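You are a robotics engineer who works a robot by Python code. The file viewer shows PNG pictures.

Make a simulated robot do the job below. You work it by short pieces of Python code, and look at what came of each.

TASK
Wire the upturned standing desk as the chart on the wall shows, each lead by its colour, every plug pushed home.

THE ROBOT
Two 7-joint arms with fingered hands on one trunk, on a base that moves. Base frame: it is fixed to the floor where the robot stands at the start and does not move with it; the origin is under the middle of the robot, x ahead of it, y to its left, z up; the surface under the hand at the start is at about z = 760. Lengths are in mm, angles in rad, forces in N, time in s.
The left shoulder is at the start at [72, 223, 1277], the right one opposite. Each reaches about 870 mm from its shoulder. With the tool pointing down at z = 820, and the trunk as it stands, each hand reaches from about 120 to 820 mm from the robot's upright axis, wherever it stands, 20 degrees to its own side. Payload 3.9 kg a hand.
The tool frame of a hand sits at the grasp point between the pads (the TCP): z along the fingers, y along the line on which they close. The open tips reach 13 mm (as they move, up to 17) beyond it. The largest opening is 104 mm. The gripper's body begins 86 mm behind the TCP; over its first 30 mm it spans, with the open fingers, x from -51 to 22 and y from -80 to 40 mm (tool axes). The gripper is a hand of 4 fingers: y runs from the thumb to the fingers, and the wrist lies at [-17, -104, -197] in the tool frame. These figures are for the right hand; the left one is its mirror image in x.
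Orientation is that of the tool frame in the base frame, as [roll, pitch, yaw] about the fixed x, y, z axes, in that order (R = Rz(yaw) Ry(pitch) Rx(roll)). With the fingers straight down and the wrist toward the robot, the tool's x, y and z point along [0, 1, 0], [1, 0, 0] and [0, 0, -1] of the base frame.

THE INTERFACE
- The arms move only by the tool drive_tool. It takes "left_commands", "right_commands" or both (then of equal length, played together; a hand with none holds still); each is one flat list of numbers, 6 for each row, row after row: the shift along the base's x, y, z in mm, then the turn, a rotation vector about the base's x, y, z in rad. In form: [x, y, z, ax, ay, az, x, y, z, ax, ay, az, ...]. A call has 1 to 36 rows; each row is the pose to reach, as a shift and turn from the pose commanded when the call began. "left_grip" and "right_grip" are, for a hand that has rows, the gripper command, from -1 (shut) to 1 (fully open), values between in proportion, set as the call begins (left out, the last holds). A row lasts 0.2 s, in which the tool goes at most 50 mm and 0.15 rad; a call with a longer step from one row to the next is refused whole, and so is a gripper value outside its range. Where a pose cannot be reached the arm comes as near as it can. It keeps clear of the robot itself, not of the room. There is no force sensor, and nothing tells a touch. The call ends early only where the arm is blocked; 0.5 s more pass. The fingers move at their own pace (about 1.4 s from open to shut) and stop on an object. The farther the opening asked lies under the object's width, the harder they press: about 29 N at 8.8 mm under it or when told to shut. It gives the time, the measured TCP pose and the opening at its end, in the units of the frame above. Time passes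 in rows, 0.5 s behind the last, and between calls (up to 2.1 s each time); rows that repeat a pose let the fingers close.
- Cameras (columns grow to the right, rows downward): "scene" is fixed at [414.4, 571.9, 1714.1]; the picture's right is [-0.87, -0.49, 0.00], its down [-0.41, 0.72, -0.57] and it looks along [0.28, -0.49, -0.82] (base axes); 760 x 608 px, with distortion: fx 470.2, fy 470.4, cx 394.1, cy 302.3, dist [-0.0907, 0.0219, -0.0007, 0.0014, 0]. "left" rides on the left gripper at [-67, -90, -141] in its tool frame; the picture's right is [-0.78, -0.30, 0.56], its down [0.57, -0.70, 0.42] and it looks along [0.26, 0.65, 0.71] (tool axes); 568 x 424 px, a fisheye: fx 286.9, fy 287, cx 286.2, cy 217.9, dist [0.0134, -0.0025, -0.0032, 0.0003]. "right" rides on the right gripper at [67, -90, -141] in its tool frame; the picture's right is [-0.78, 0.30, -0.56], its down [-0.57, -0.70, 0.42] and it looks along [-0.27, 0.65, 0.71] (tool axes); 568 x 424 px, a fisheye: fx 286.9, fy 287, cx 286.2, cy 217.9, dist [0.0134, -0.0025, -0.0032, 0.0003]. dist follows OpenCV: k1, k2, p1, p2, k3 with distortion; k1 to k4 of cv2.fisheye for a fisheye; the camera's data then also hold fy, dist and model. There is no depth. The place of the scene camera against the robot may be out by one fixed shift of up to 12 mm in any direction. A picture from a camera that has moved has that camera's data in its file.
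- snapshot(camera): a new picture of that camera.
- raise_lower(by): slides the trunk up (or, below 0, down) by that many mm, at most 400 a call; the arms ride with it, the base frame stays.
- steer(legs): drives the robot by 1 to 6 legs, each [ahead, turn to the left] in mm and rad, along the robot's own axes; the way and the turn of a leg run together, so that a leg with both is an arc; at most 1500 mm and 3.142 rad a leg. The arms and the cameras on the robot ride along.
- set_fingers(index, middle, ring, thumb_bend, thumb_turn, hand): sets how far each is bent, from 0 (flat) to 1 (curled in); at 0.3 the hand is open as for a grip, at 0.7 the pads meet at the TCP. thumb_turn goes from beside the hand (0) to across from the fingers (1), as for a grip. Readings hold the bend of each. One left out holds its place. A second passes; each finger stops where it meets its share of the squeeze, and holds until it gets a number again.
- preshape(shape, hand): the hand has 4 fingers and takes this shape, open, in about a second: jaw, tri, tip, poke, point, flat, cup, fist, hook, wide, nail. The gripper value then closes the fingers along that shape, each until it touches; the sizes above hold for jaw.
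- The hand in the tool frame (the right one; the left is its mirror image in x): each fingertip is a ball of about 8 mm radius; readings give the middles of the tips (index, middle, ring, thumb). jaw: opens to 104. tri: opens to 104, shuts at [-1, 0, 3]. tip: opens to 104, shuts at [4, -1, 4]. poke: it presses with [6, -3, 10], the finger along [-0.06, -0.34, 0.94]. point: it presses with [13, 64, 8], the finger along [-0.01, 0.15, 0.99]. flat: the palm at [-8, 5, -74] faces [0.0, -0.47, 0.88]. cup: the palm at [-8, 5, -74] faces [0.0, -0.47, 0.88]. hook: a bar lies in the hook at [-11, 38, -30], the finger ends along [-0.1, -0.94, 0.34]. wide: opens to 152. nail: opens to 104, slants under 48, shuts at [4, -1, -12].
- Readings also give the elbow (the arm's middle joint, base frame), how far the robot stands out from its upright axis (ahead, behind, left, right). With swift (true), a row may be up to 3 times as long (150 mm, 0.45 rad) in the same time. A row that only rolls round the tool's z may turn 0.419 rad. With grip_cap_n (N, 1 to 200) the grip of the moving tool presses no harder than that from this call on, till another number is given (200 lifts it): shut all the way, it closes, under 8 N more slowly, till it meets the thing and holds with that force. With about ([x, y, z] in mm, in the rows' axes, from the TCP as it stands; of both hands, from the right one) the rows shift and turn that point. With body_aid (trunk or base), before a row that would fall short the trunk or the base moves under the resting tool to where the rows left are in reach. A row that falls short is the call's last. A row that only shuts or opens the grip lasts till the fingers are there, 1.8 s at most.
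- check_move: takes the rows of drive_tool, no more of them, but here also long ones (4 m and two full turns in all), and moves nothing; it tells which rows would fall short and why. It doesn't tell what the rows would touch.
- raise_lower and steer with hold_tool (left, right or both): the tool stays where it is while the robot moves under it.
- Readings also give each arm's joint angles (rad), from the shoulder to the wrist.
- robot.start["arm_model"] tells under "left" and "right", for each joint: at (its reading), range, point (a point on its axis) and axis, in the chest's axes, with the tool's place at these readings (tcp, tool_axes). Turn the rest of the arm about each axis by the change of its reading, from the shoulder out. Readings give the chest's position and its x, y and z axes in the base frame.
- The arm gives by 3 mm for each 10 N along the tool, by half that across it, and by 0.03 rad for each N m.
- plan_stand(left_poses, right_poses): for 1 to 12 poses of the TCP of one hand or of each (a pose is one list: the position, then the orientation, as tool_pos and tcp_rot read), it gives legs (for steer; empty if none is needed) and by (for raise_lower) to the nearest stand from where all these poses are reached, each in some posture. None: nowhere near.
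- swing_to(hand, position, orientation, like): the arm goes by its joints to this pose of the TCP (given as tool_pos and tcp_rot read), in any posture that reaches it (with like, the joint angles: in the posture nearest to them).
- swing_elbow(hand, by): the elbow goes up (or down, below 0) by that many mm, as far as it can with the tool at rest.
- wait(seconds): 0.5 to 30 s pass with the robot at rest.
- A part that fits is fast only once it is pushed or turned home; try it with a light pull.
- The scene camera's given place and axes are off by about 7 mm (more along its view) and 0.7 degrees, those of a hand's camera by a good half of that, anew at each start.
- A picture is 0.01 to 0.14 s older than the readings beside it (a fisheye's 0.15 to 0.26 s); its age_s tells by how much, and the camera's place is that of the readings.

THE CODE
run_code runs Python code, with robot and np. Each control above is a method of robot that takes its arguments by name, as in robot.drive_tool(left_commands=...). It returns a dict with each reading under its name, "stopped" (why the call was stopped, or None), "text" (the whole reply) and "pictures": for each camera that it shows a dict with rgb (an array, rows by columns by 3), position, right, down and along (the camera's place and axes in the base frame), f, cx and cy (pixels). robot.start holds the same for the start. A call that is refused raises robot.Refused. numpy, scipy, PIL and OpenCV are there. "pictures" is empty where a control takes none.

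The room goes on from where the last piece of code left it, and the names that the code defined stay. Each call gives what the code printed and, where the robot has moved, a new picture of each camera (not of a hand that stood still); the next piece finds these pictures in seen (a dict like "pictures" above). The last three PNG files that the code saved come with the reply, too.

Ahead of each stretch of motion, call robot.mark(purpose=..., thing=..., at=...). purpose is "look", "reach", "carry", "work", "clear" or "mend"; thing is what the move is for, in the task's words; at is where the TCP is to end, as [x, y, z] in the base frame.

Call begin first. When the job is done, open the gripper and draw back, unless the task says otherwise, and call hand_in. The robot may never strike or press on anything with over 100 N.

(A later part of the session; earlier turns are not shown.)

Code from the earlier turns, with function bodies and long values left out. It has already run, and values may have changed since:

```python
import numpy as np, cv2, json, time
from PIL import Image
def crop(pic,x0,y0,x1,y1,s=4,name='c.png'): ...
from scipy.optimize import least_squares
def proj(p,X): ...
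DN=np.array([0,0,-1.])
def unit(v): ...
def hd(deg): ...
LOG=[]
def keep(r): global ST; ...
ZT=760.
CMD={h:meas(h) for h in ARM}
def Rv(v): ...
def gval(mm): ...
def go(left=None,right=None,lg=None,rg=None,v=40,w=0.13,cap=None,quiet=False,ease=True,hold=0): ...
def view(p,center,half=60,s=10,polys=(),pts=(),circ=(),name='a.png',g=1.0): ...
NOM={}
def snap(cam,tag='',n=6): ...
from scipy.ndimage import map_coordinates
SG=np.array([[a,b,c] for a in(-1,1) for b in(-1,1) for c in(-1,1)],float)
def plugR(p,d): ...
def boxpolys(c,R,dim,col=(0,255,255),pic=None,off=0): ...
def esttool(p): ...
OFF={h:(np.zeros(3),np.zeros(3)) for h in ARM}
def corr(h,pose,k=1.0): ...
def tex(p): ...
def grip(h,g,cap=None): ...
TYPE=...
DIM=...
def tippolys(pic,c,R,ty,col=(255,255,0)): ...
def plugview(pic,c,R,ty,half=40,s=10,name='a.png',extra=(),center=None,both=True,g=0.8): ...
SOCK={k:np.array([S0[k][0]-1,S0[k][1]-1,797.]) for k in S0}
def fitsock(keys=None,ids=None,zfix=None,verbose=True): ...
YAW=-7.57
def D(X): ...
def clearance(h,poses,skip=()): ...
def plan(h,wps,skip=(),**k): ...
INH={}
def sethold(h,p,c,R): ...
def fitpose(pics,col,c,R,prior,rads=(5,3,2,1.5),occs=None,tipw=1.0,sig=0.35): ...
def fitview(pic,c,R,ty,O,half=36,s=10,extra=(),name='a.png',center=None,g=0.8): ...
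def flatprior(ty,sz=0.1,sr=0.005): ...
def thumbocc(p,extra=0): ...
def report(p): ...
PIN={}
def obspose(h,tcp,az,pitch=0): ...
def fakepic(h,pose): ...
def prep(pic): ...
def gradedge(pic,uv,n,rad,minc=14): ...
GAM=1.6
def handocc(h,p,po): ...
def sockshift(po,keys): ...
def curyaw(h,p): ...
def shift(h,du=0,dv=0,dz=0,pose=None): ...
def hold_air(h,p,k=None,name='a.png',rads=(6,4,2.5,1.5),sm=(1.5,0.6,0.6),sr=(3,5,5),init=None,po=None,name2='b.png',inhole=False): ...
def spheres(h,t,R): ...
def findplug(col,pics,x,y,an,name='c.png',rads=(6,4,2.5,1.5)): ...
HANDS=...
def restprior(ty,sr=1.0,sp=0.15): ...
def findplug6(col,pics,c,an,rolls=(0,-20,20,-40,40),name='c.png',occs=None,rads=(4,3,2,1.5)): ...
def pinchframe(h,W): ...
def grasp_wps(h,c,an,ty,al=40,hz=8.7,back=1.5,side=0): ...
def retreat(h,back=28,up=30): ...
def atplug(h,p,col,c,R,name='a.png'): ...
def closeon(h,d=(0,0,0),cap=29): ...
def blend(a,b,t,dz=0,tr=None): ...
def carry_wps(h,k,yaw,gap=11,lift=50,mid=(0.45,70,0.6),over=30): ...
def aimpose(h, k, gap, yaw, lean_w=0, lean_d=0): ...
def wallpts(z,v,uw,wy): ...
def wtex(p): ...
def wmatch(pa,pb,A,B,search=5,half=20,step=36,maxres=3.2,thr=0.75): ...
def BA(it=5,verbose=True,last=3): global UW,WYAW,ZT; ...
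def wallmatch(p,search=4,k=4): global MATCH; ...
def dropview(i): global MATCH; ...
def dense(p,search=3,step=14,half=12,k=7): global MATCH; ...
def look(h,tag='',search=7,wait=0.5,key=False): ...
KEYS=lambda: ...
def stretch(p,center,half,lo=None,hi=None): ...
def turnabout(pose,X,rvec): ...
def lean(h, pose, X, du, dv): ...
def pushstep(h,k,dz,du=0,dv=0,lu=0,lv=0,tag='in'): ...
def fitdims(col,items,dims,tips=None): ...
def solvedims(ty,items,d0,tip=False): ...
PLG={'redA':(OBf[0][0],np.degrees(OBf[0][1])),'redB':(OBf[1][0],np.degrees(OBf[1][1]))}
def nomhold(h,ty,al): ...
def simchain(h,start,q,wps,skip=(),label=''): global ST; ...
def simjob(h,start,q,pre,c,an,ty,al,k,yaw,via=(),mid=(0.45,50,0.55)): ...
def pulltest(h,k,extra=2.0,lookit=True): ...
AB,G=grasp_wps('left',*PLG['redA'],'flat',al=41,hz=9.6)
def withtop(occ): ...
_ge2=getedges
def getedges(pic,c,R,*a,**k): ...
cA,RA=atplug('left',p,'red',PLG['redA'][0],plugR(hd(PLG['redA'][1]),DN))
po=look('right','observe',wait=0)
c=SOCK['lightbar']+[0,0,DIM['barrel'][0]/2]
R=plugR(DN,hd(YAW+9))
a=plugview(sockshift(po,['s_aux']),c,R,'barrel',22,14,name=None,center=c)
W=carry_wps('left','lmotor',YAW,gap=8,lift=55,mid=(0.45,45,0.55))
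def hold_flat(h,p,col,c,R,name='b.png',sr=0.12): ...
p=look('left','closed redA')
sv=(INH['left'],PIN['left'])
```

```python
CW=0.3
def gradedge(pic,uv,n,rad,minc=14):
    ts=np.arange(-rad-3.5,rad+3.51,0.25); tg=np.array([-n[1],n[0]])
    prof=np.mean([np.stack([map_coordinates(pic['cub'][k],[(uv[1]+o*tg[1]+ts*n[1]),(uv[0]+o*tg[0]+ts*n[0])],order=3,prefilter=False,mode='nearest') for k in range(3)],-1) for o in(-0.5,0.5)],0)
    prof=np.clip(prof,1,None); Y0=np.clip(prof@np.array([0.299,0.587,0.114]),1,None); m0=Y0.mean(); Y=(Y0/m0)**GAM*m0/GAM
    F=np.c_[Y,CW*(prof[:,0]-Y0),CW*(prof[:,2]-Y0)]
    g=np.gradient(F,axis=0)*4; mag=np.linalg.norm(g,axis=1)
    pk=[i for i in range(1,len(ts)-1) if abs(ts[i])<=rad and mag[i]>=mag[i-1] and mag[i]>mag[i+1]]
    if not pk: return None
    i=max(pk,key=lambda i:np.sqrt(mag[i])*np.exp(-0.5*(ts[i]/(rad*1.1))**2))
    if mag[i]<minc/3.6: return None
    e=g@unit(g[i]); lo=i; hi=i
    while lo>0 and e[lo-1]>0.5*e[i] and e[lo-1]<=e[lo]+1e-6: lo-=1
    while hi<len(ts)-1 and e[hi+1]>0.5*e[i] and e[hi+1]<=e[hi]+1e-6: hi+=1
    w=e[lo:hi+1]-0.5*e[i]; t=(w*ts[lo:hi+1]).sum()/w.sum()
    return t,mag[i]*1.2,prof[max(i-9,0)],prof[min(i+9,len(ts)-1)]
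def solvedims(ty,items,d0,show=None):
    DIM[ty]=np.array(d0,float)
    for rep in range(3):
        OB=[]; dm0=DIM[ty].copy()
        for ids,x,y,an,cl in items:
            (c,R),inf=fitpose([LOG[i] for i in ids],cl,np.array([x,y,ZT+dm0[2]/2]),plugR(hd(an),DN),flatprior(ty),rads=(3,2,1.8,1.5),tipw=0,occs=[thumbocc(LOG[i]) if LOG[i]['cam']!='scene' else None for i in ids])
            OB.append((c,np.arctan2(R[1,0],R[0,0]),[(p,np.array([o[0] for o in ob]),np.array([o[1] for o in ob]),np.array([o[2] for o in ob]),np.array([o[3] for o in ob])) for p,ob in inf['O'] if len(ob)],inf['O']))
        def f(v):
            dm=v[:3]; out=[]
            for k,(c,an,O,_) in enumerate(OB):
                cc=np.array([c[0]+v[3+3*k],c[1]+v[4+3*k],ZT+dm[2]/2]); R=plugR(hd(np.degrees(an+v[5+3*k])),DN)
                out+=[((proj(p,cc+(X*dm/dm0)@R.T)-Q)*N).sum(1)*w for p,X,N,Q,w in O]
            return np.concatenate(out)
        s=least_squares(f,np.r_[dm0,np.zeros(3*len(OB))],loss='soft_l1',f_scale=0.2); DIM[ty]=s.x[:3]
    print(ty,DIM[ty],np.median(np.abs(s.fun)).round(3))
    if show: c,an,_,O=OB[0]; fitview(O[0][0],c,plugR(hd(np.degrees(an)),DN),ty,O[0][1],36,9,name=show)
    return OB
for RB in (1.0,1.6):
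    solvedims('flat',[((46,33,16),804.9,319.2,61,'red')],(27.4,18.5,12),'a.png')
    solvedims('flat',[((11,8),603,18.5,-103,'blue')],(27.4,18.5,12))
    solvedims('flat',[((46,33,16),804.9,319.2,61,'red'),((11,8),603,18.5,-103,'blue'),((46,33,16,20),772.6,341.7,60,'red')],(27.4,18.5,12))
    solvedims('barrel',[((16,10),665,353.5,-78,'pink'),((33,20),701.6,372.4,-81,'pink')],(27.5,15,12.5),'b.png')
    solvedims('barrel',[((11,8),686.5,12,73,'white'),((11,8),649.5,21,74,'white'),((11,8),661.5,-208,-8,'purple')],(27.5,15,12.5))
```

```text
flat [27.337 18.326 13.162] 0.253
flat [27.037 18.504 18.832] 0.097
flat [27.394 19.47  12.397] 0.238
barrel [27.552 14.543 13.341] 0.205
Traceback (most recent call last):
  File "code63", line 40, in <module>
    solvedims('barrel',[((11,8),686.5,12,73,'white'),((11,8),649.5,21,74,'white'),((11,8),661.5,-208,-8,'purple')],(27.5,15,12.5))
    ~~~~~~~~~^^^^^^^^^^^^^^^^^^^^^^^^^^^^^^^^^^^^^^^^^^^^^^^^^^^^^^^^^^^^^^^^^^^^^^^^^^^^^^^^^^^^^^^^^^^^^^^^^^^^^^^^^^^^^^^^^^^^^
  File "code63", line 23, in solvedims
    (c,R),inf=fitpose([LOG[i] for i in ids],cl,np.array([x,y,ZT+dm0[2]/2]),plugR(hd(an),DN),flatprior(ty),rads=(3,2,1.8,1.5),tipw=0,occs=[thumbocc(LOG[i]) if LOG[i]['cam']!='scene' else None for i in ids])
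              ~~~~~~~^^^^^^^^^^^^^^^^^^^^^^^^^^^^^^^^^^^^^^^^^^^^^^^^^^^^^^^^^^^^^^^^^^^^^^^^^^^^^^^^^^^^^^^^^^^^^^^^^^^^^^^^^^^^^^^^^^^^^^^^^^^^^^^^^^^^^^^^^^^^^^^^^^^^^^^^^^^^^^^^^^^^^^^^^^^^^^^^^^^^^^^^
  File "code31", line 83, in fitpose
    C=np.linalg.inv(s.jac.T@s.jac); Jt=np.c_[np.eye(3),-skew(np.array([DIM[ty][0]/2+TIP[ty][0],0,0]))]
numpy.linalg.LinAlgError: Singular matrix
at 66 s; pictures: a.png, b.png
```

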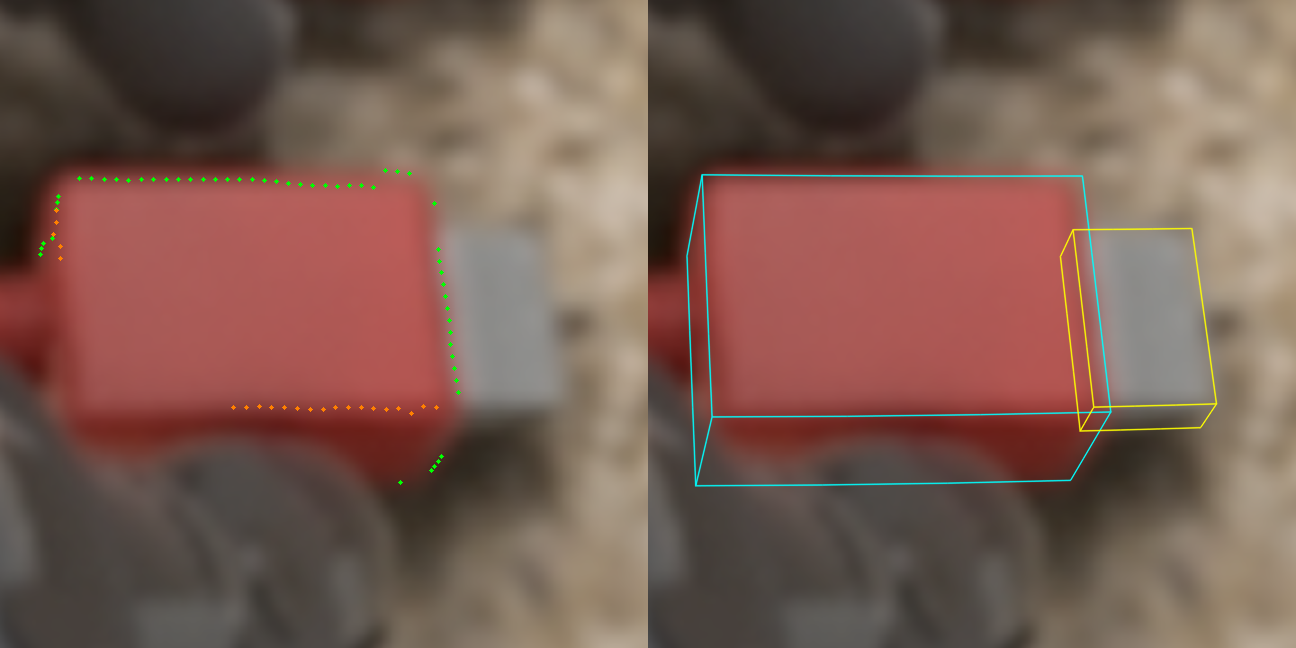

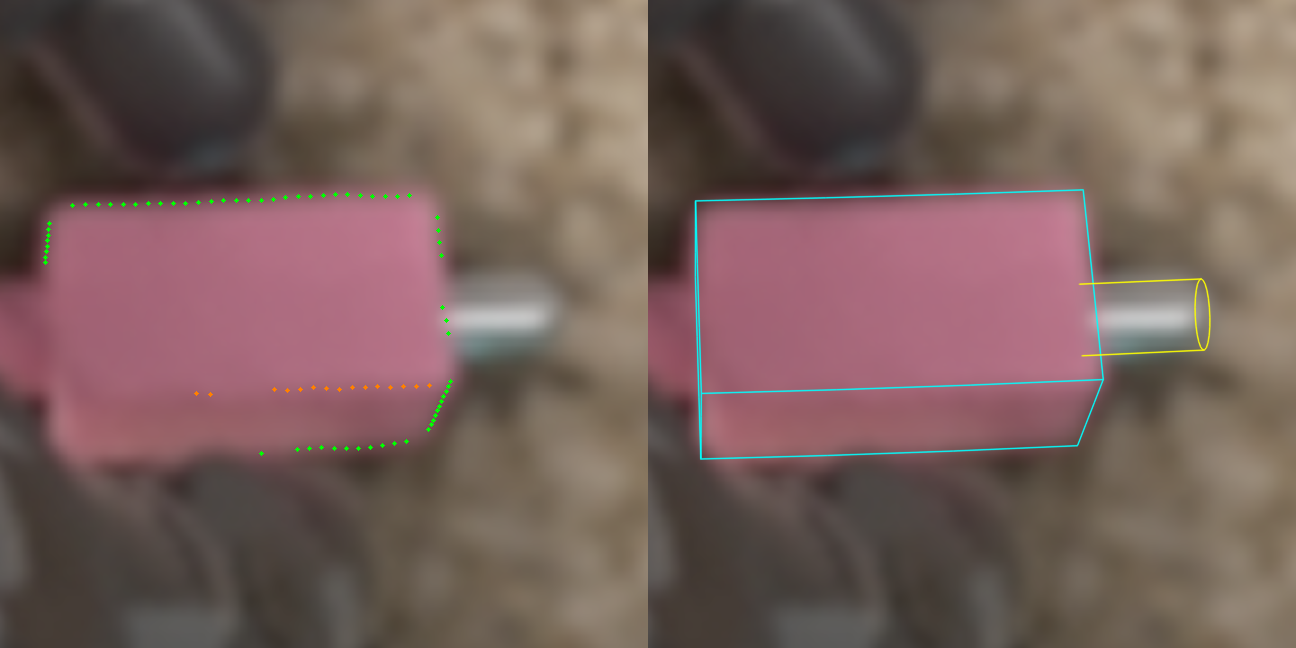

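```python
RB=1.0; DIM['flat']=np.array([27.5,18.7,12.9]); DIM['barrel']=np.array([27.6,14.8,12.9]); DIM['usb']=np.array([27.5,16,12.9])
hold_flat('left',LOG[46],'red',cA,RA,name=None)
hold_flat('left',LOG[49],'red',cA,RA,name='c.png')
OFF['left']=(np.array([-1.0,0,0]),np.zeros(3))
W=carry_wps('left','lmotor',YAW,gap=9,lift=55,mid=(0.45,65,0.55),over=55); W[-1]=corr('left',W[-1])
plan('left',W)
robot.mark(purpose='carry',thing='red plug to LEFT MOTOR',at=W[-1][0].tolist())
go(left=W,v=35)
po=look('right','observe lmotor'); p=look('left','over lmotor',wait=0); fitsock(['lmotor'],ids=KEYS(),zfix=36)
c,R=hold_air('left',p,'lmotor',po=sockshift(po,['s_aux','lmotor']),sr=(6,5,10))
crop(snap('scene'),160,350,320,540,5,'c.png')
```

```text
in hand [-2.724 -2.216  7.204] tips in plug frame [ -3.307 -20.929  -4.   ] [-0.255 18.572 -2.341]
 flat fit [804.622 318.847 767.641] yaw 60.7 tilt [-0.     4.249] res 0.21 [98] sd rot [1.  0.9 0.6]
in hand [-0.701 -0.824  6.779] tips in plug frame [ -0.886 -12.074  -7.718] [-1.32  16.597 -0.047]
 flat fit [803.333 318.465 768.801] yaw 54.9 tilt [0.362 9.729] res 0.27 [68] sd rot [3.  1.1 0.6]
 clear: [('thumbIP', (24.9, 'supply', 0)), ('ringPIP', (25.9, 'desk', 0)), ('cam', (33.8, 'plug d_lamp', 21)), ('idxDIP', (34.2, 'desk', 0)), ('midPIP', (36.2, 'desk', 0))]
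 ik: maxerr 0.0 0.000 minmargin 0.21 qend [ 0.543  0.897 -0.032  0.665  2.076 -1.417 -2.445] elbow [ 520.  460. 1053.]
  22 rows; every row is in reach
left t 71.1 pos [920.  453.  833.7] err [0.605 0.071 0.168] [ 0.002 -0.    -0.001] open 10.2 tips [-8.2, 11.0, 3.6] [10.2, -15.1, 0.9] q [0.621, 1.025, -0.459, 0.611, 2.478, -1.347, -2.539] elbow [526.7, 470.4, 1077.8] chest z 1182.3
view 50 observe lmotor n [148, 53, 53, 72, 82, 61, 29, 25, 29, 26] res 0.15 ZT 760.48 dp [ 0.096  0.845 -0.876 -0.075  0.796  1.687] est-cmd [ 0.486  0.421 -0.524] [-3.539  0.131  3.953] read-cmd [ 0.1 -1.  -0.1]
view 51 over lmotor n [44, 60, 52, 54, 67, 57, 6, 7] res 0.24 ZT 760.47 dp [-0.033  0.193  0.423  0.002  1.125 -0.786] est-cmd [-0.635  0.053  0.352] [ 2.454  1.119 -1.677] read-cmd [0.505 0.371 0.368]
lmotor [922.923 451.128 796.481] h 36.01 [(0, 0.14), (15, 0.22), (16, 0.08), (33, 0.09), (46, 0.21)] [ 5.5 14.5]
 socket residuals in observer [[-0.25, 0.06]]
 own res 0.19 [56] turn in hand [23.8 -2.8 12.2] slip [-0.28 -1.34 -0.85] sd tip [0.12 0.45 0.79] sd rot [1.7 1.2 0.7]
    tip-socket: u 4.09 v 4.90 up 12.20 gap under body 21.20 lean u 5.1 v 11.3 deg yaw-desk -24.0
 two res 0.20 [52, 13] turn in hand [23.8 -3.1 12. ] slip [-0.31 -1.24 -1.24] sd tip [0.09 0.16 0.4 ] sd rot [1.6 0.9 0.5]
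    tip-socket: u 4.54 v 4.56 up 12.17 gap under body 21.17 lean u 5.4 v 11.1 deg yaw-desk -24.1
at 72 s; pictures: scene, left, b.png, a.png, c.png
```

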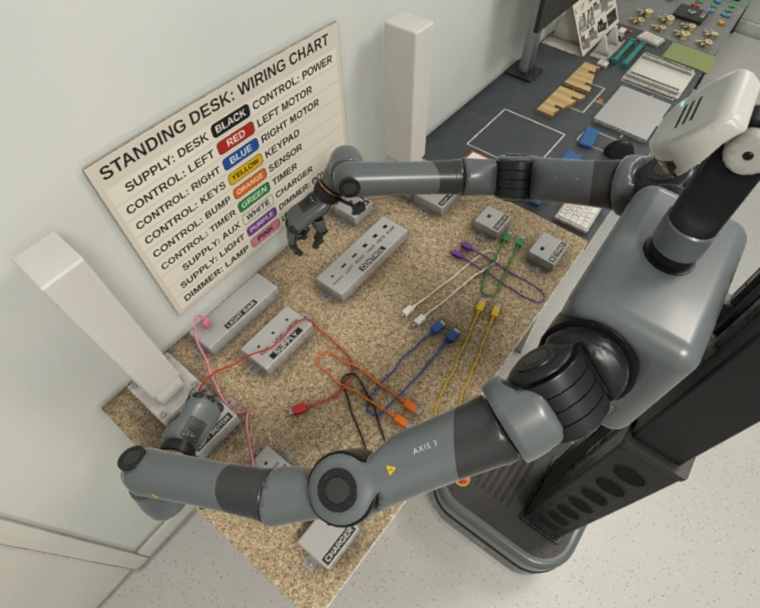

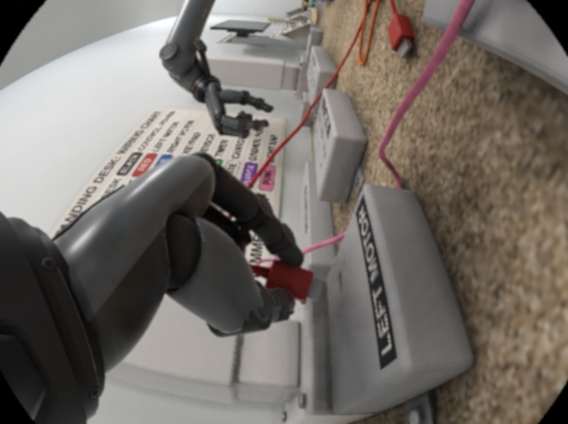

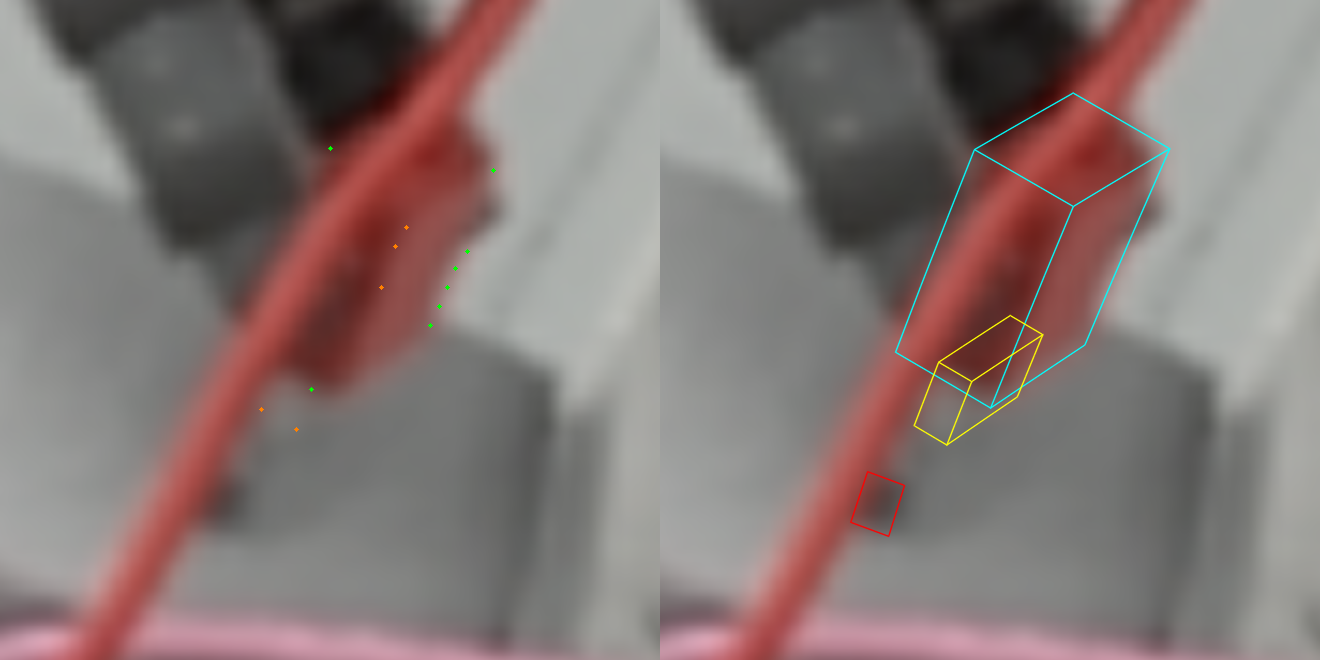

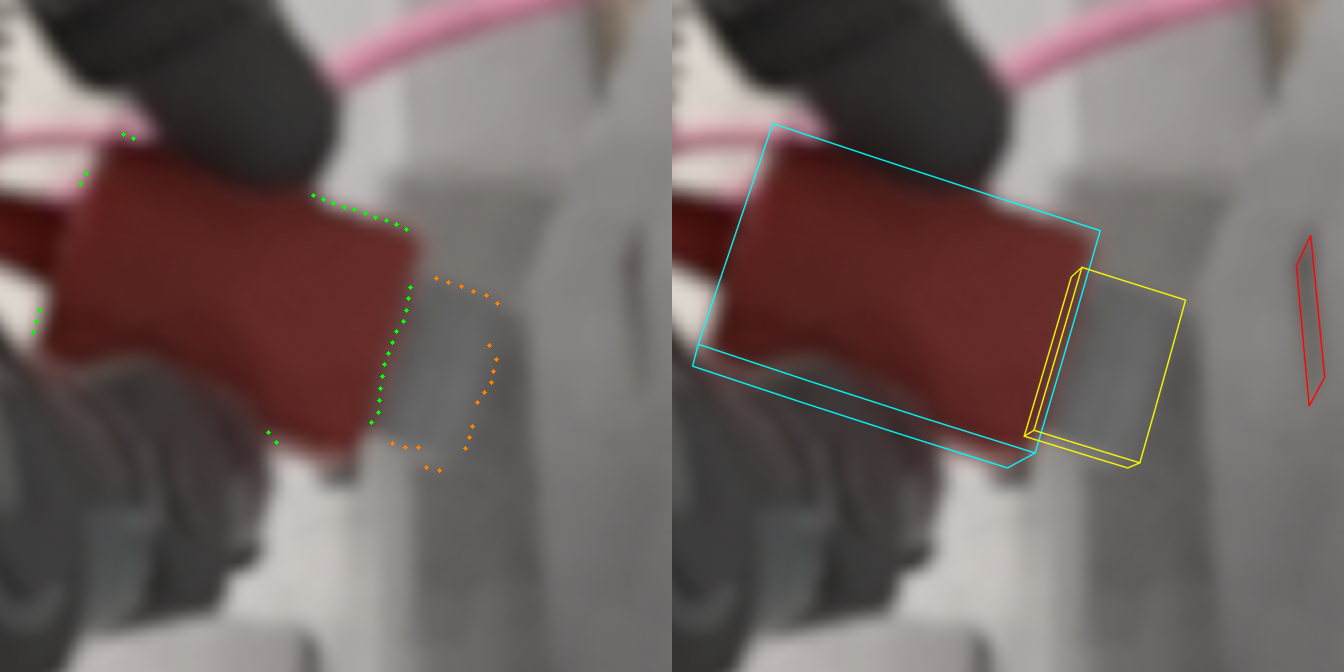

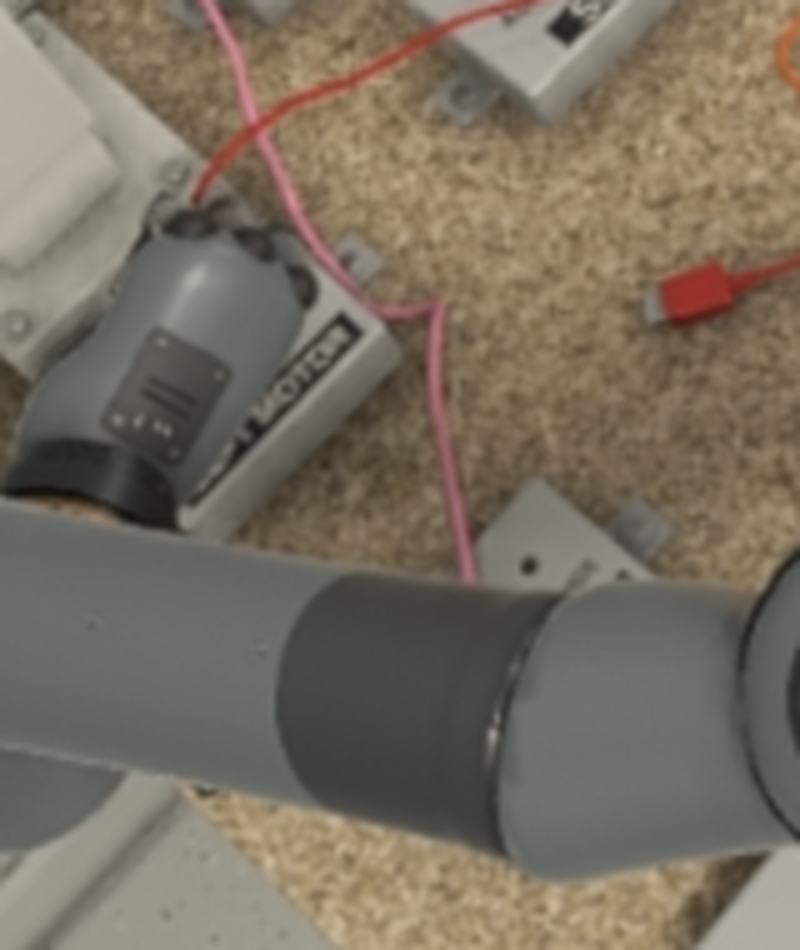

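```python
print(ST['right_bend'],ST['right_fingertips'],ST['left_bend'])
robot.mark(purpose='mend',thing='set the thumb squarely opposite the index for the plugs',at=CMD['right'][0].tolist())
r=keep(robot.set_fingers(hand='right',index=0.6,middle=1.0,ring=1.0,thumb_bend=0.6,thumb_turn=0.92)); print(r['text'])
```

```text
[0.6, 0.93, 0.95, 0.61, 1.0] [[9.4, 19.9, 3.7], [-10.7, -4.2, -46.1], [-29.5, -7.9, -53.8], [-0.3, -22.0, 2.6]] [0.68, 1.0, 1.0, 0.64, 1.0]
time: 72.5
left_tool_pos: [919.9, 453.3, 834.0]
left_tcp_rot: [2.663, -0.757, 0.187]
left_opening: 10.2
left_shape: tip
left_bend: [0.68, 1.0, 1.0, 0.64, 1.0]
left_fingertips: [[-8.2, 11.0, 3.6], [10.9, -1.9, -59.5], [30.1, -4.9, -63.5], [10.2, -15.1, 0.9]]
left_joint angles: [0.62, 1.025, -0.459, 0.613, 2.48, -1.347, -2.539]
left_elbow: [526.7, 470.4, 1077.8]
right_tool_pos: [945.0, 39.0, 879.9]
right_tcp_rot: [3.058, 0.002, 2.498]
right_opening: 28.5
right_shape: fingers
right_bend: [0.6, 1.0, 1.0, 0.6, 0.93]
right_fingertips: [[9.4, 19.9, 3.7], [-11.3, -7.5, -55.9], [-30.0, -8.5, -60.8], [11.2, -23.3, 2.6]]
right_joint angles: [1.098, 0.262, -0.833, 1.0, 1.19, -0.942, -0.354]
right_elbow: [561.0, -203.1, 1075.0]
trunk travel left (down, up): [-635.0, 305.0]
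robot x, y, heading: [235.7, 59.4, -0.124]
stands out: [759.0, 235.0, 682.0, 301.0]
chest position: [238.7, 60.4, 1182.3]
chest axes: [[0.9921, -0.1252, -0.0002], [0.1252, 0.9921, -0.0002], [0.0003, 0.0002, 1.0]]
at 73 s; pictures: scene, right
```

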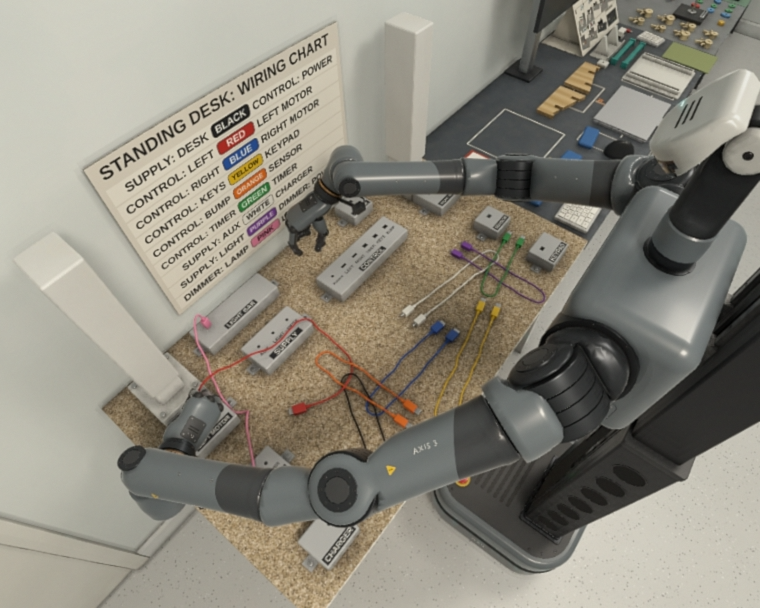

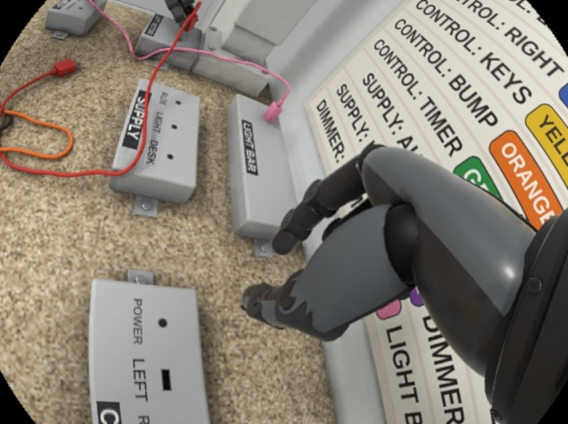

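```python
for gap,lw,ld,yw in ((3,0,0,0),(-9,0,0,0),(-9,0,-4,0),(-9,0,0,-3)):
    H=aimpose('left','lmotor',gap,YAW+yw,lw,ld); cp=H[0]+H[1]@NOM['left'][0]; print(gap,D(cp),cp[2]-ZT-36); clearance('left',[H])
print(D(p['position']),p['position'][2]-ZT-36)
T=np.array(ST['left_fingertips']); print((T[0]-INH['left'][0])@INH['left'][1],(T[3]-INH['left'][0])@INH['left'][1])
# size of the hand camera's housing, from the scene picture
ps=snap('scene'); t,Rt=esttool(LOG[50]); cc=LOG[50]['position']
a=view(ps,cc,22,14,circ=[(cc,15,(0,255,255))],pts=[(cc,(255,0,0)),(cc+20*LOG[50]['along'],(255,255,0))],name=None,g=0.7)[0]
b=view(LOG[51],cc,22,14,circ=[(cc,15,(0,255,255))],pts=[(cc,(255,0,0)),(cc+20*LOG[50]['along'],(255,255,0))],name=None,g=0.7)[0]
Image.fromarray(np.hstack([a,b])).save('a.png')
```

```text
3 [672.954 606.036] 37.450442983522976
 clear: [('cam', (-18.8, 'plug d_lamp', 0)), ('thumbIP', (15.5, 'lmotor', 0)), ('thumbbase', (30.9, 'lmotor', 0)), ('flange', (31.9, 'plug d_lamp', 0)), ('idxDIP', (36.9, 'lmotor', 0))]
 ik: maxerr 0.0 0.000 minmargin 0.28 qend [ 0.193  1.069 -0.2    1.133  2.579 -0.796 -2.243] elbow [ 440.  510. 1048.]
-9 [672.954 606.036] 25.450442983522976
 clear: [('cam', (-23.8, 'plug d_lamp', 0)), ('thumbIP', (3.5, 'lmotor', 0)), ('thumbbase', (19.5, 'lmotor', 0)), ('flange', (21.8, 'plug d_lamp', 0)), ('idxDIP', (24.9, 'lmotor', 0))]
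 ik: maxerr 0.0 0.000 minmargin 0.29 qend [ 0.207  1.039 -0.202  1.091  2.568 -0.815 -2.268] elbow [ 443.  504. 1041.]
-9 [671.624 606.036] 12.658256138719707
 clear: [('cam', (-23.8, 'plug d_lamp', 0)), ('thumbIP', (0.8, 'lmotor', 0)), ('flange', (10.9, 'plug d_lamp', 0)), ('thumbbase', (15.0, 'lmotor', 0)), ('wrist', (19.1, 'plug d_lamp', 0))]
 ik: maxerr 0.0 0.000 minmargin 0.28 qend [ 0.185  0.992 -0.14   1.067  2.583 -0.852 -2.361] elbow [ 439.  499. 1030.]
-9 [675.154 615.536] 25.450442983522976
 clear: [('cam', (-26.0, 'plug d_lamp', 0)), ('thumbIP', (3.5, 'lmotor', 0)), ('thumbbase', (18.8, 'lmotor', 0)), ('idxDIP', (24.9, 'lmotor', 0)), ('flange', (26.3, 'plug d_lamp', 0))]
 ik: maxerr 0.0 0.000 minmargin 0.31 qend [ 0.254  1.027 -0.21   1.019  2.551 -0.906 -2.282] elbow [ 454.  500. 1042.]
[702.993 673.193] 52.22057973166375
[ -2.041 -14.975  -4.32 ] [-0.786 17.008 -5.926]
at 73 s; pictures: a.png
```

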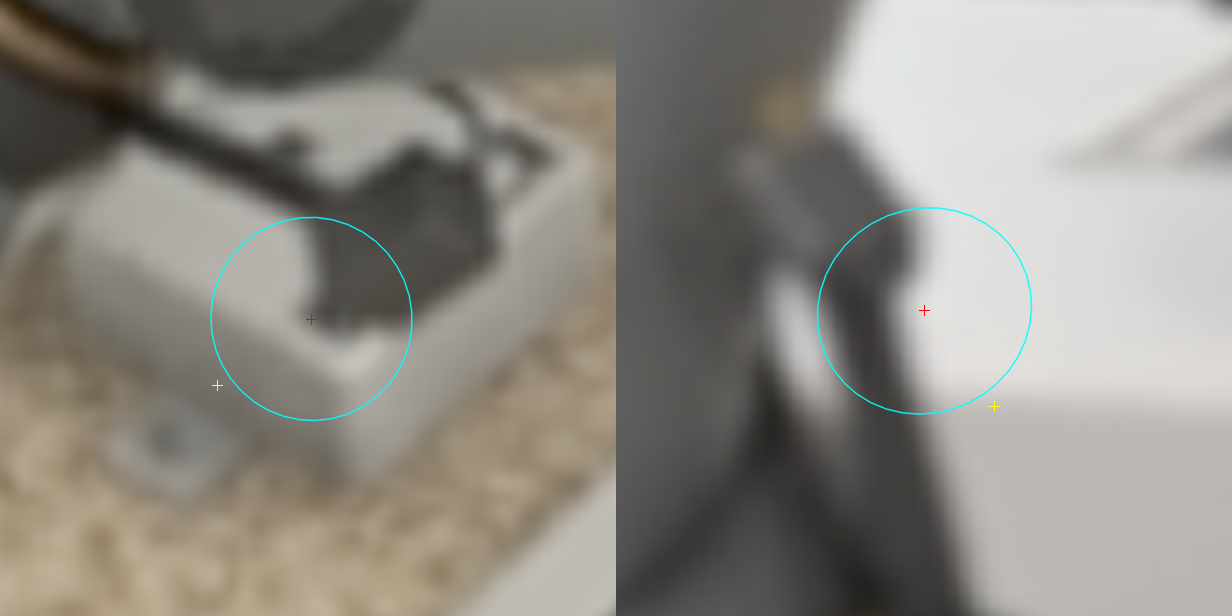

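```python
HANDS=[x for x in HANDS if x[0]!='cam']+[('cam',(71,-100,-152),19)]
robot.mark(purpose='mend',thing='straighten the red plug in the pinch',at=CMD['left'][0].tolist())
grip('left',-1,cap=20)
r=keep(robot.set_fingers(hand='left',index=0.8,thumb_bend=0.8,thumb_turn=0.96)); print(r['stopped'],r['left_opening'],r['left_bend'],r['left_fingertips'])
p=look('left','over lmotor'); print(ST['left_opening'],ST['left_bend'],ST['left_fingertips'])
crop(p,220,200,360,340,8,'a.png')
```

```text
grip 73.2 None open 10.1 [-8.2, 11.0, 3.6] [7.3, -15.2, 2.0] [0.67, 1.0, 1.0, 0.64, 1.0]
None 15.8 [0.62, 1.0, 1.0, 0.67, 0.98] [[-9.2, 16.4, 4.0], [10.9, -1.9, -59.5], [30.1, -4.9, -63.5], [-5.4, -14.6, 4.3]]
view 54 over lmotor n [44, 62, 54, 54, 67, 55, 6, 7] res 0.24 ZT 760.46 dp [-0.138  0.032  0.366  0.097  0.838  0.065] est-cmd [-0.595 -0.107  0.364] [ 2.668  0.779 -1.939] read-cmd [0.505 0.271 0.468]
15.8 [0.63, 1.0, 1.0, 0.67, 0.98] [[-9.2, 16.4, 4.0], [10.9, -1.9, -59.5], [30.1, -4.9, -63.5], [-5.4, -14.6, 4.3]]
at 76 s; pictures: scene, left, a.png
```

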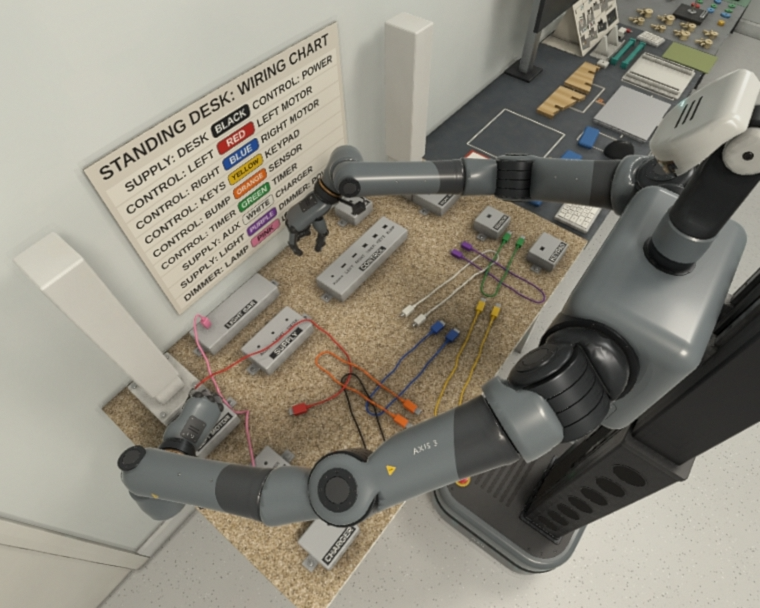

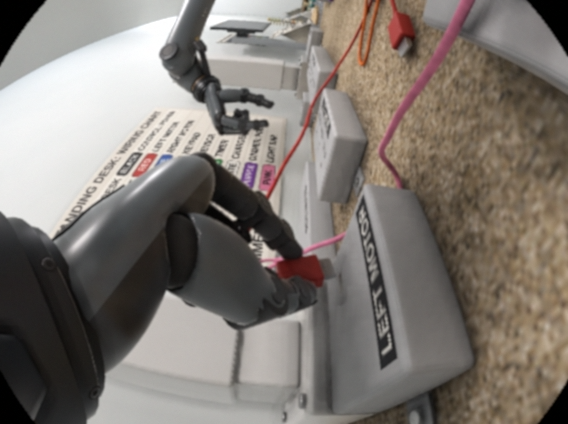

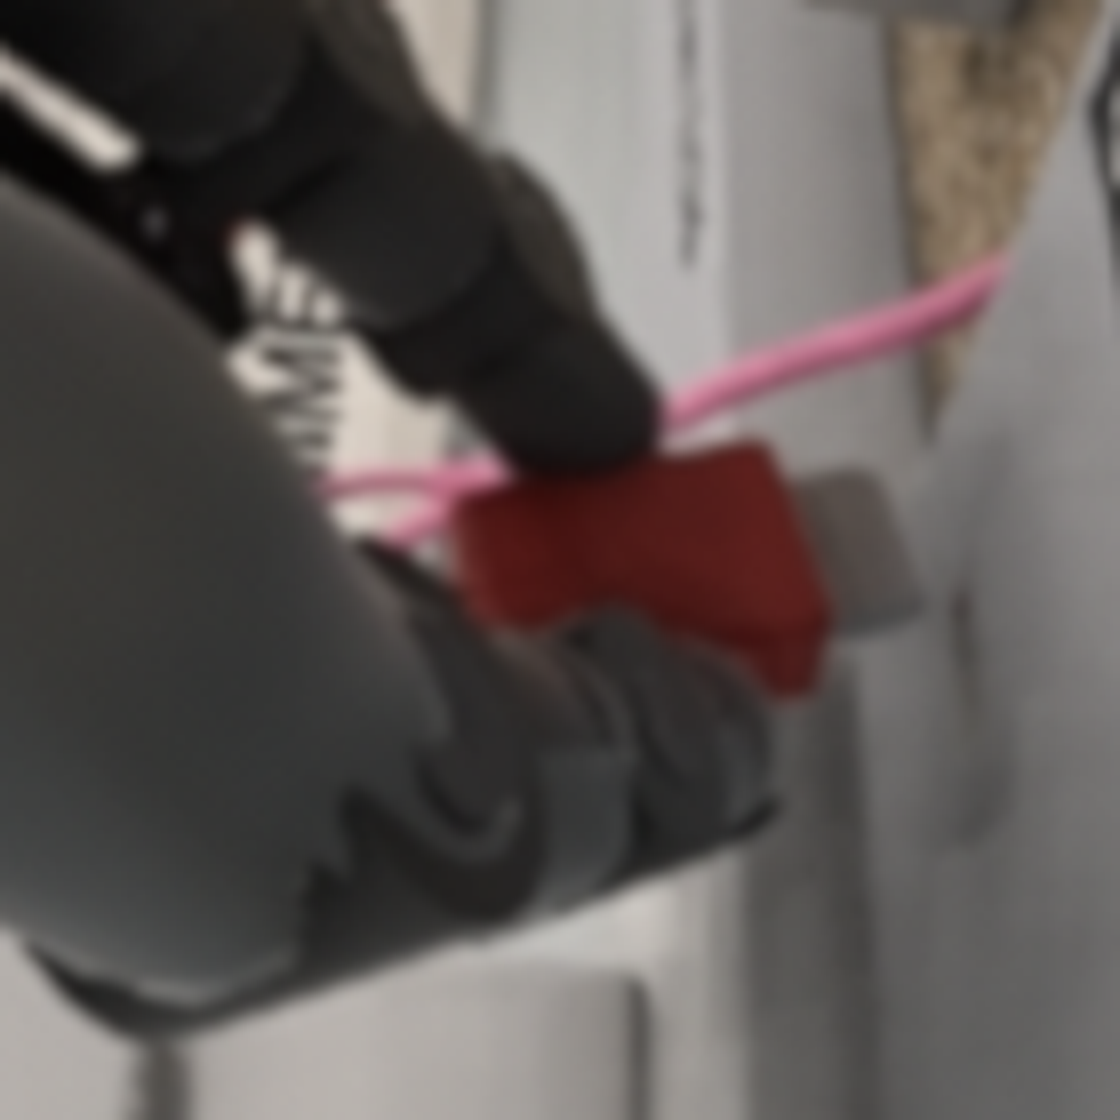

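```python
def tipline(h,r):
    T=np.array(r[h+'_fingertips']); return (T[0]+T[3])/2,unit(T[0]-T[3])
def follow(h,r0,r1):
    # the held plug rides with the line between the two tips
    m0,a=tipline(h,r0); m1,b=tipline(h,r1); w=np.cross(a,b); Q=Rv(w/max(np.linalg.norm(w),1e-9)*np.arctan2(np.linalg.norm(w),a@b))
    return m1+Q@(INH[h][0]-m0),Q@INH[h][1]
INH['left']=follow('left',LOG[51]['r'],p['r']); PIN['left']['R']=INH['left'][1].copy()
po=look('right','observe lmotor',wait=0)
c,R=hold_air('left',p,'lmotor',po=sockshift(po,['s_aux','s_light']),sr=(6,6,10),sm=(2,1.2,1.2))
for gap,lw,ld,yw in ((-9,0,0,0),(-9,5,0,0),(-9,-5,0,0)):
    H=aimpose('left','lmotor',gap,YAW+yw,lw,ld); cp=H[0]+H[1]@NOM['left'][0]; print(gap,D(cp),cp[2]-ZT-36); clearance('left',[H])
```

```text
view 55 observe lmotor n [141, 54, 53, 76, 85, 62, 29, 25, 29, 27] res 0.17 ZT 760.46 dp [ 0.083  0.669 -0.796  0.067  0.719  1.472] est-cmd [ 0.447  0.191 -0.425] [-3.367  0.021  3.711] read-cmd [ 0.  -1.1 -0.1]
 socket residuals in observer [[-0.28, 0.07], [-0.2, 0.05]]
 own res 0.12 [66] turn in hand [-6.1  4.7 -3.8] slip [-0.45 -2.08 -2.01] sd tip [0.18 0.25 0.48] sd rot [1.7 1.  0.6]
    tip-socket: u -3.09 v -9.64 up 6.31 gap under body 15.31 lean u -6.1 v -15.5 deg yaw-desk -4.6
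 two res 0.15 [68, 7] turn in hand [-5.4  5.5 -3.5] slip [-0.2  -2.39 -1.62] sd tip [0.11 0.24 0.39] sd rot [1.5 0.9 0.6]
    tip-socket: u -3.75 v -9.15 up 6.44 gap under body 15.44 lean u -6.8 v -15.1 deg yaw-desk -5.5
-9 [694.698 656.531] 47.79088713949693
 clear: [('idxDIP', (16.1, 'lmotor', 0)), ('thumbIP', (23.8, 'lmotor', 0)), ('cam', (28.6, 'plug d_lamp', 0)), ('idxPIP', (29.2, 'lmotor', 0)), ('thumbbase', (39.9, 'lmotor', 0))]
 ik: maxerr 0.0 0.000 minmargin 0.45 qend [ 0.322  1.142 -0.36   1.13   2.366 -0.91  -2.548] elbow [ 463.  512. 1072.]
-9 [694.698 652.034] 55.25716469545932
 clear: [('idxDIP', (13.6, 'lmotor', 0)), ('idxPIP', (26.8, 'lmotor', 0)), ('thumbIP', (26.9, 'lmotor', 0)), ('cam', (28.7, 'plug d_lamp', 0)), ('midPIP', (40.8, 'lmotor', 0))]
 ik: maxerr 0.0 0.000 minmargin 0.48 qend [ 0.31   1.192 -0.412  1.223  2.33  -0.814 -2.524] elbow [ 458.  518. 1082.]
-9 [694.698 660.36 ] 39.96109110904047
 clear: [('idxDIP', (18.3, 'lmotor', 0)), ('thumbIP', (20.5, 'lmotor', 0)), ('cam', (29.6, 'plug d_lamp', 0)), ('idxPIP', (31.6, 'lmotor', 0)), ('thumbbase', (35.1, 'lmotor', 0))]
 ik: maxerr 0.0 0.000 minmargin 0.44 qend [ 0.346  1.092 -0.318  1.026  2.394 -1.006 -2.564] elbow [ 471.  503. 1063.]
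at 78 s; pictures: b.png, a.png
```

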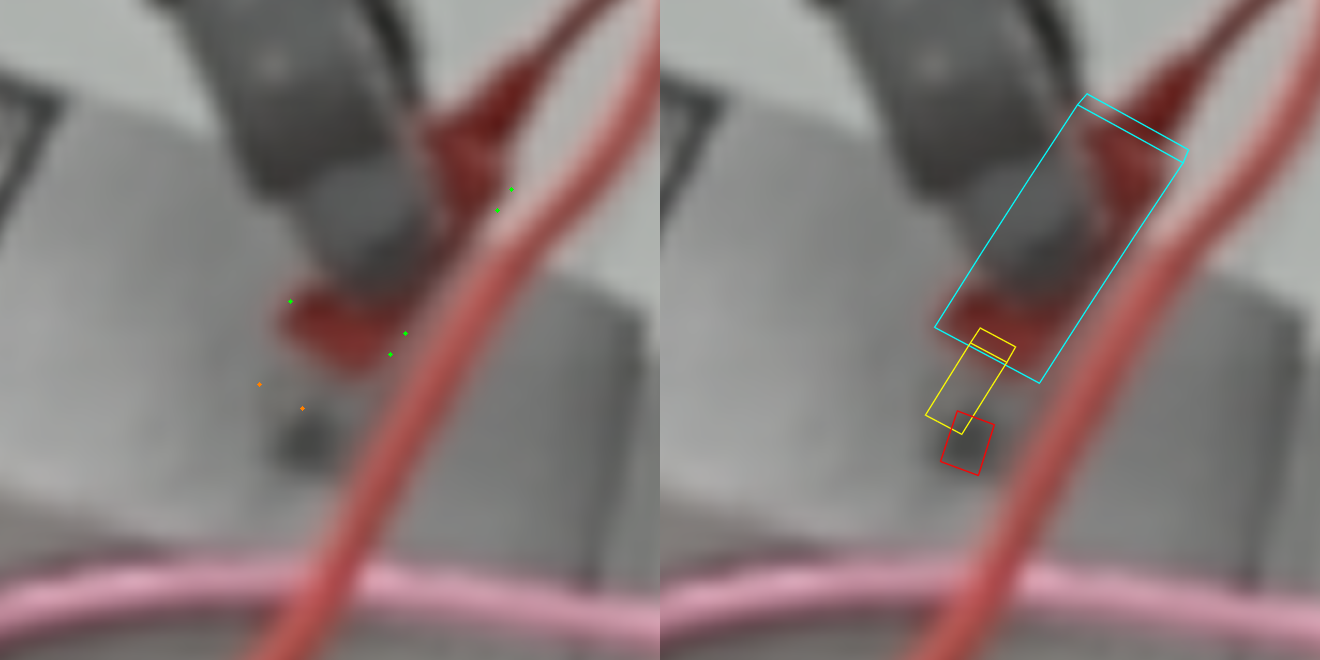

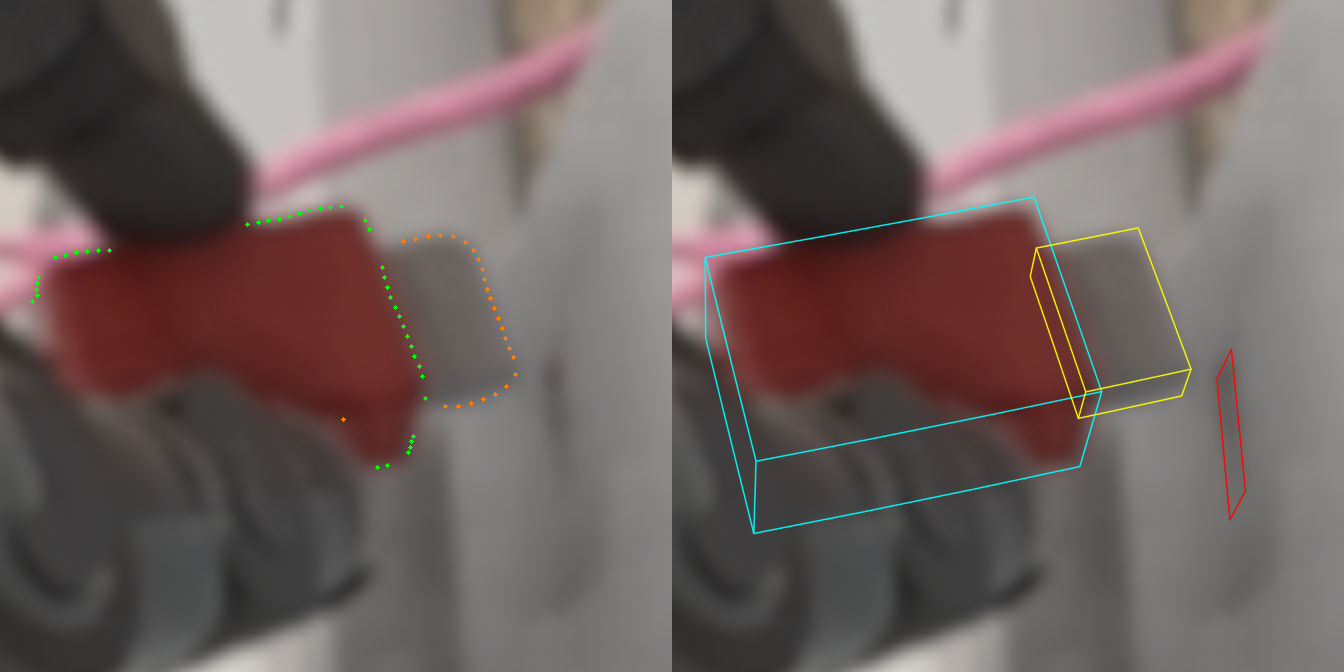

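```python
def rebase(h,p):
    m,_=tipline(h,p['r']); PIN[h]['mid']=(m-INH[h][0])@INH[h][1]; PIN[h]['R']=INH[h][1].copy(); print('pinch in plug frame',PIN[h]['mid'])
rebase('left',p)
H=corr('left',aimpose('left','lmotor',2.5,YAW,lean_w=-1.5))
plan('left',[H])
robot.mark(purpose='carry',thing='red plug to LEFT MOTOR',at=H[0].tolist())
go(left=[H],v=6,w=0.08)
p=look('left','at lmotor'); po=look('right','observe lmotor',wait=0)
c,R=hold_air('left',p,'lmotor',po=sockshift(po,['s_aux','s_light']),sr=(3,4,6))
```

```text
pinch in plug frame [-1.302 -0.127 -5.5  ]
 clear: [('idxDIP', (28.0, 'lmotor', 2)), ('thumbIP', (31.0, 'lmotor', 0)), ('cam', (33.8, 'plug d_lamp', 2)), ('idxPIP', (40.7, 'lmotor', 2)), ('thumbbase', (46.6, 'lmotor', 0))]
 ik: maxerr 0.0 0.000 minmargin 0.47 qend [ 0.26   1.038 -0.138  1.158  2.158 -0.995 -2.442] elbow [ 455.  502. 1047.]
  3 rows; every row is in reach
left t 80.7 pos [918.5 454.5 829.6] err [-0.846  0.459 -1.27 ] [ 0.    -0.002 -0.005] open 16.1 tips [-8.0, 15.0, 5.3] [-5.8, -15.0, 3.8] q [0.318, 1.148, -0.332, 1.129, 2.375, -0.939, -2.529] elbow [463.9, 514.3, 1074.3] chest z 1181.5
view 56 at lmotor n [80, 56, 55, 86, 59, 39, 6, 4] res 0.24 ZT 760.40 dp [-0.233 -0.739  0.587  1.337  0.175  0.051] est-cmd [-0.949  0.393  0.066] [ 0.049  0.723 -3.628] read-cmd [-0.746  0.559 -1.37 ]
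view 57 observe lmotor n [142, 53, 53, 71, 79, 59, 29, 25, 29, 26] res 0.15 ZT 760.40 dp [-0.006  0.644 -0.706  0.019  0.683  1.321] est-cmd [ 0.367  0.194 -0.334] [-3.408  0.005  3.56 ] read-cmd [ 0.  -1.  -0.1]
 socket residuals in observer [[-0.2, 0.15], [-0.17, 0.11]]
 own res 0.14 [61] turn in hand [1.2 4.6 1.1] slip [-0.89  1.04  0.44] sd tip [0.12 0.38 0.69] sd rot [1.9 1.2 0.7]
    tip-socket: u -2.35 v 0.59 up 1.00 gap under body 10.00 lean u -4.6 v -0.5 deg yaw-desk -1.4
 two res 0.12 [52, 8] turn in hand [1.  2.8 0.2] slip [-1.13  1.13  0.32] sd tip [0.09 0.19 0.33] sd rot [1.4 0.7 0.5]
    tip-socket: u -1.45 v 0.10 up 0.89 gap under body 9.89 lean u -2.8 v -1.4 deg yaw-desk -1.2
at 81 s; pictures: scene, left, b.png, a.png
```

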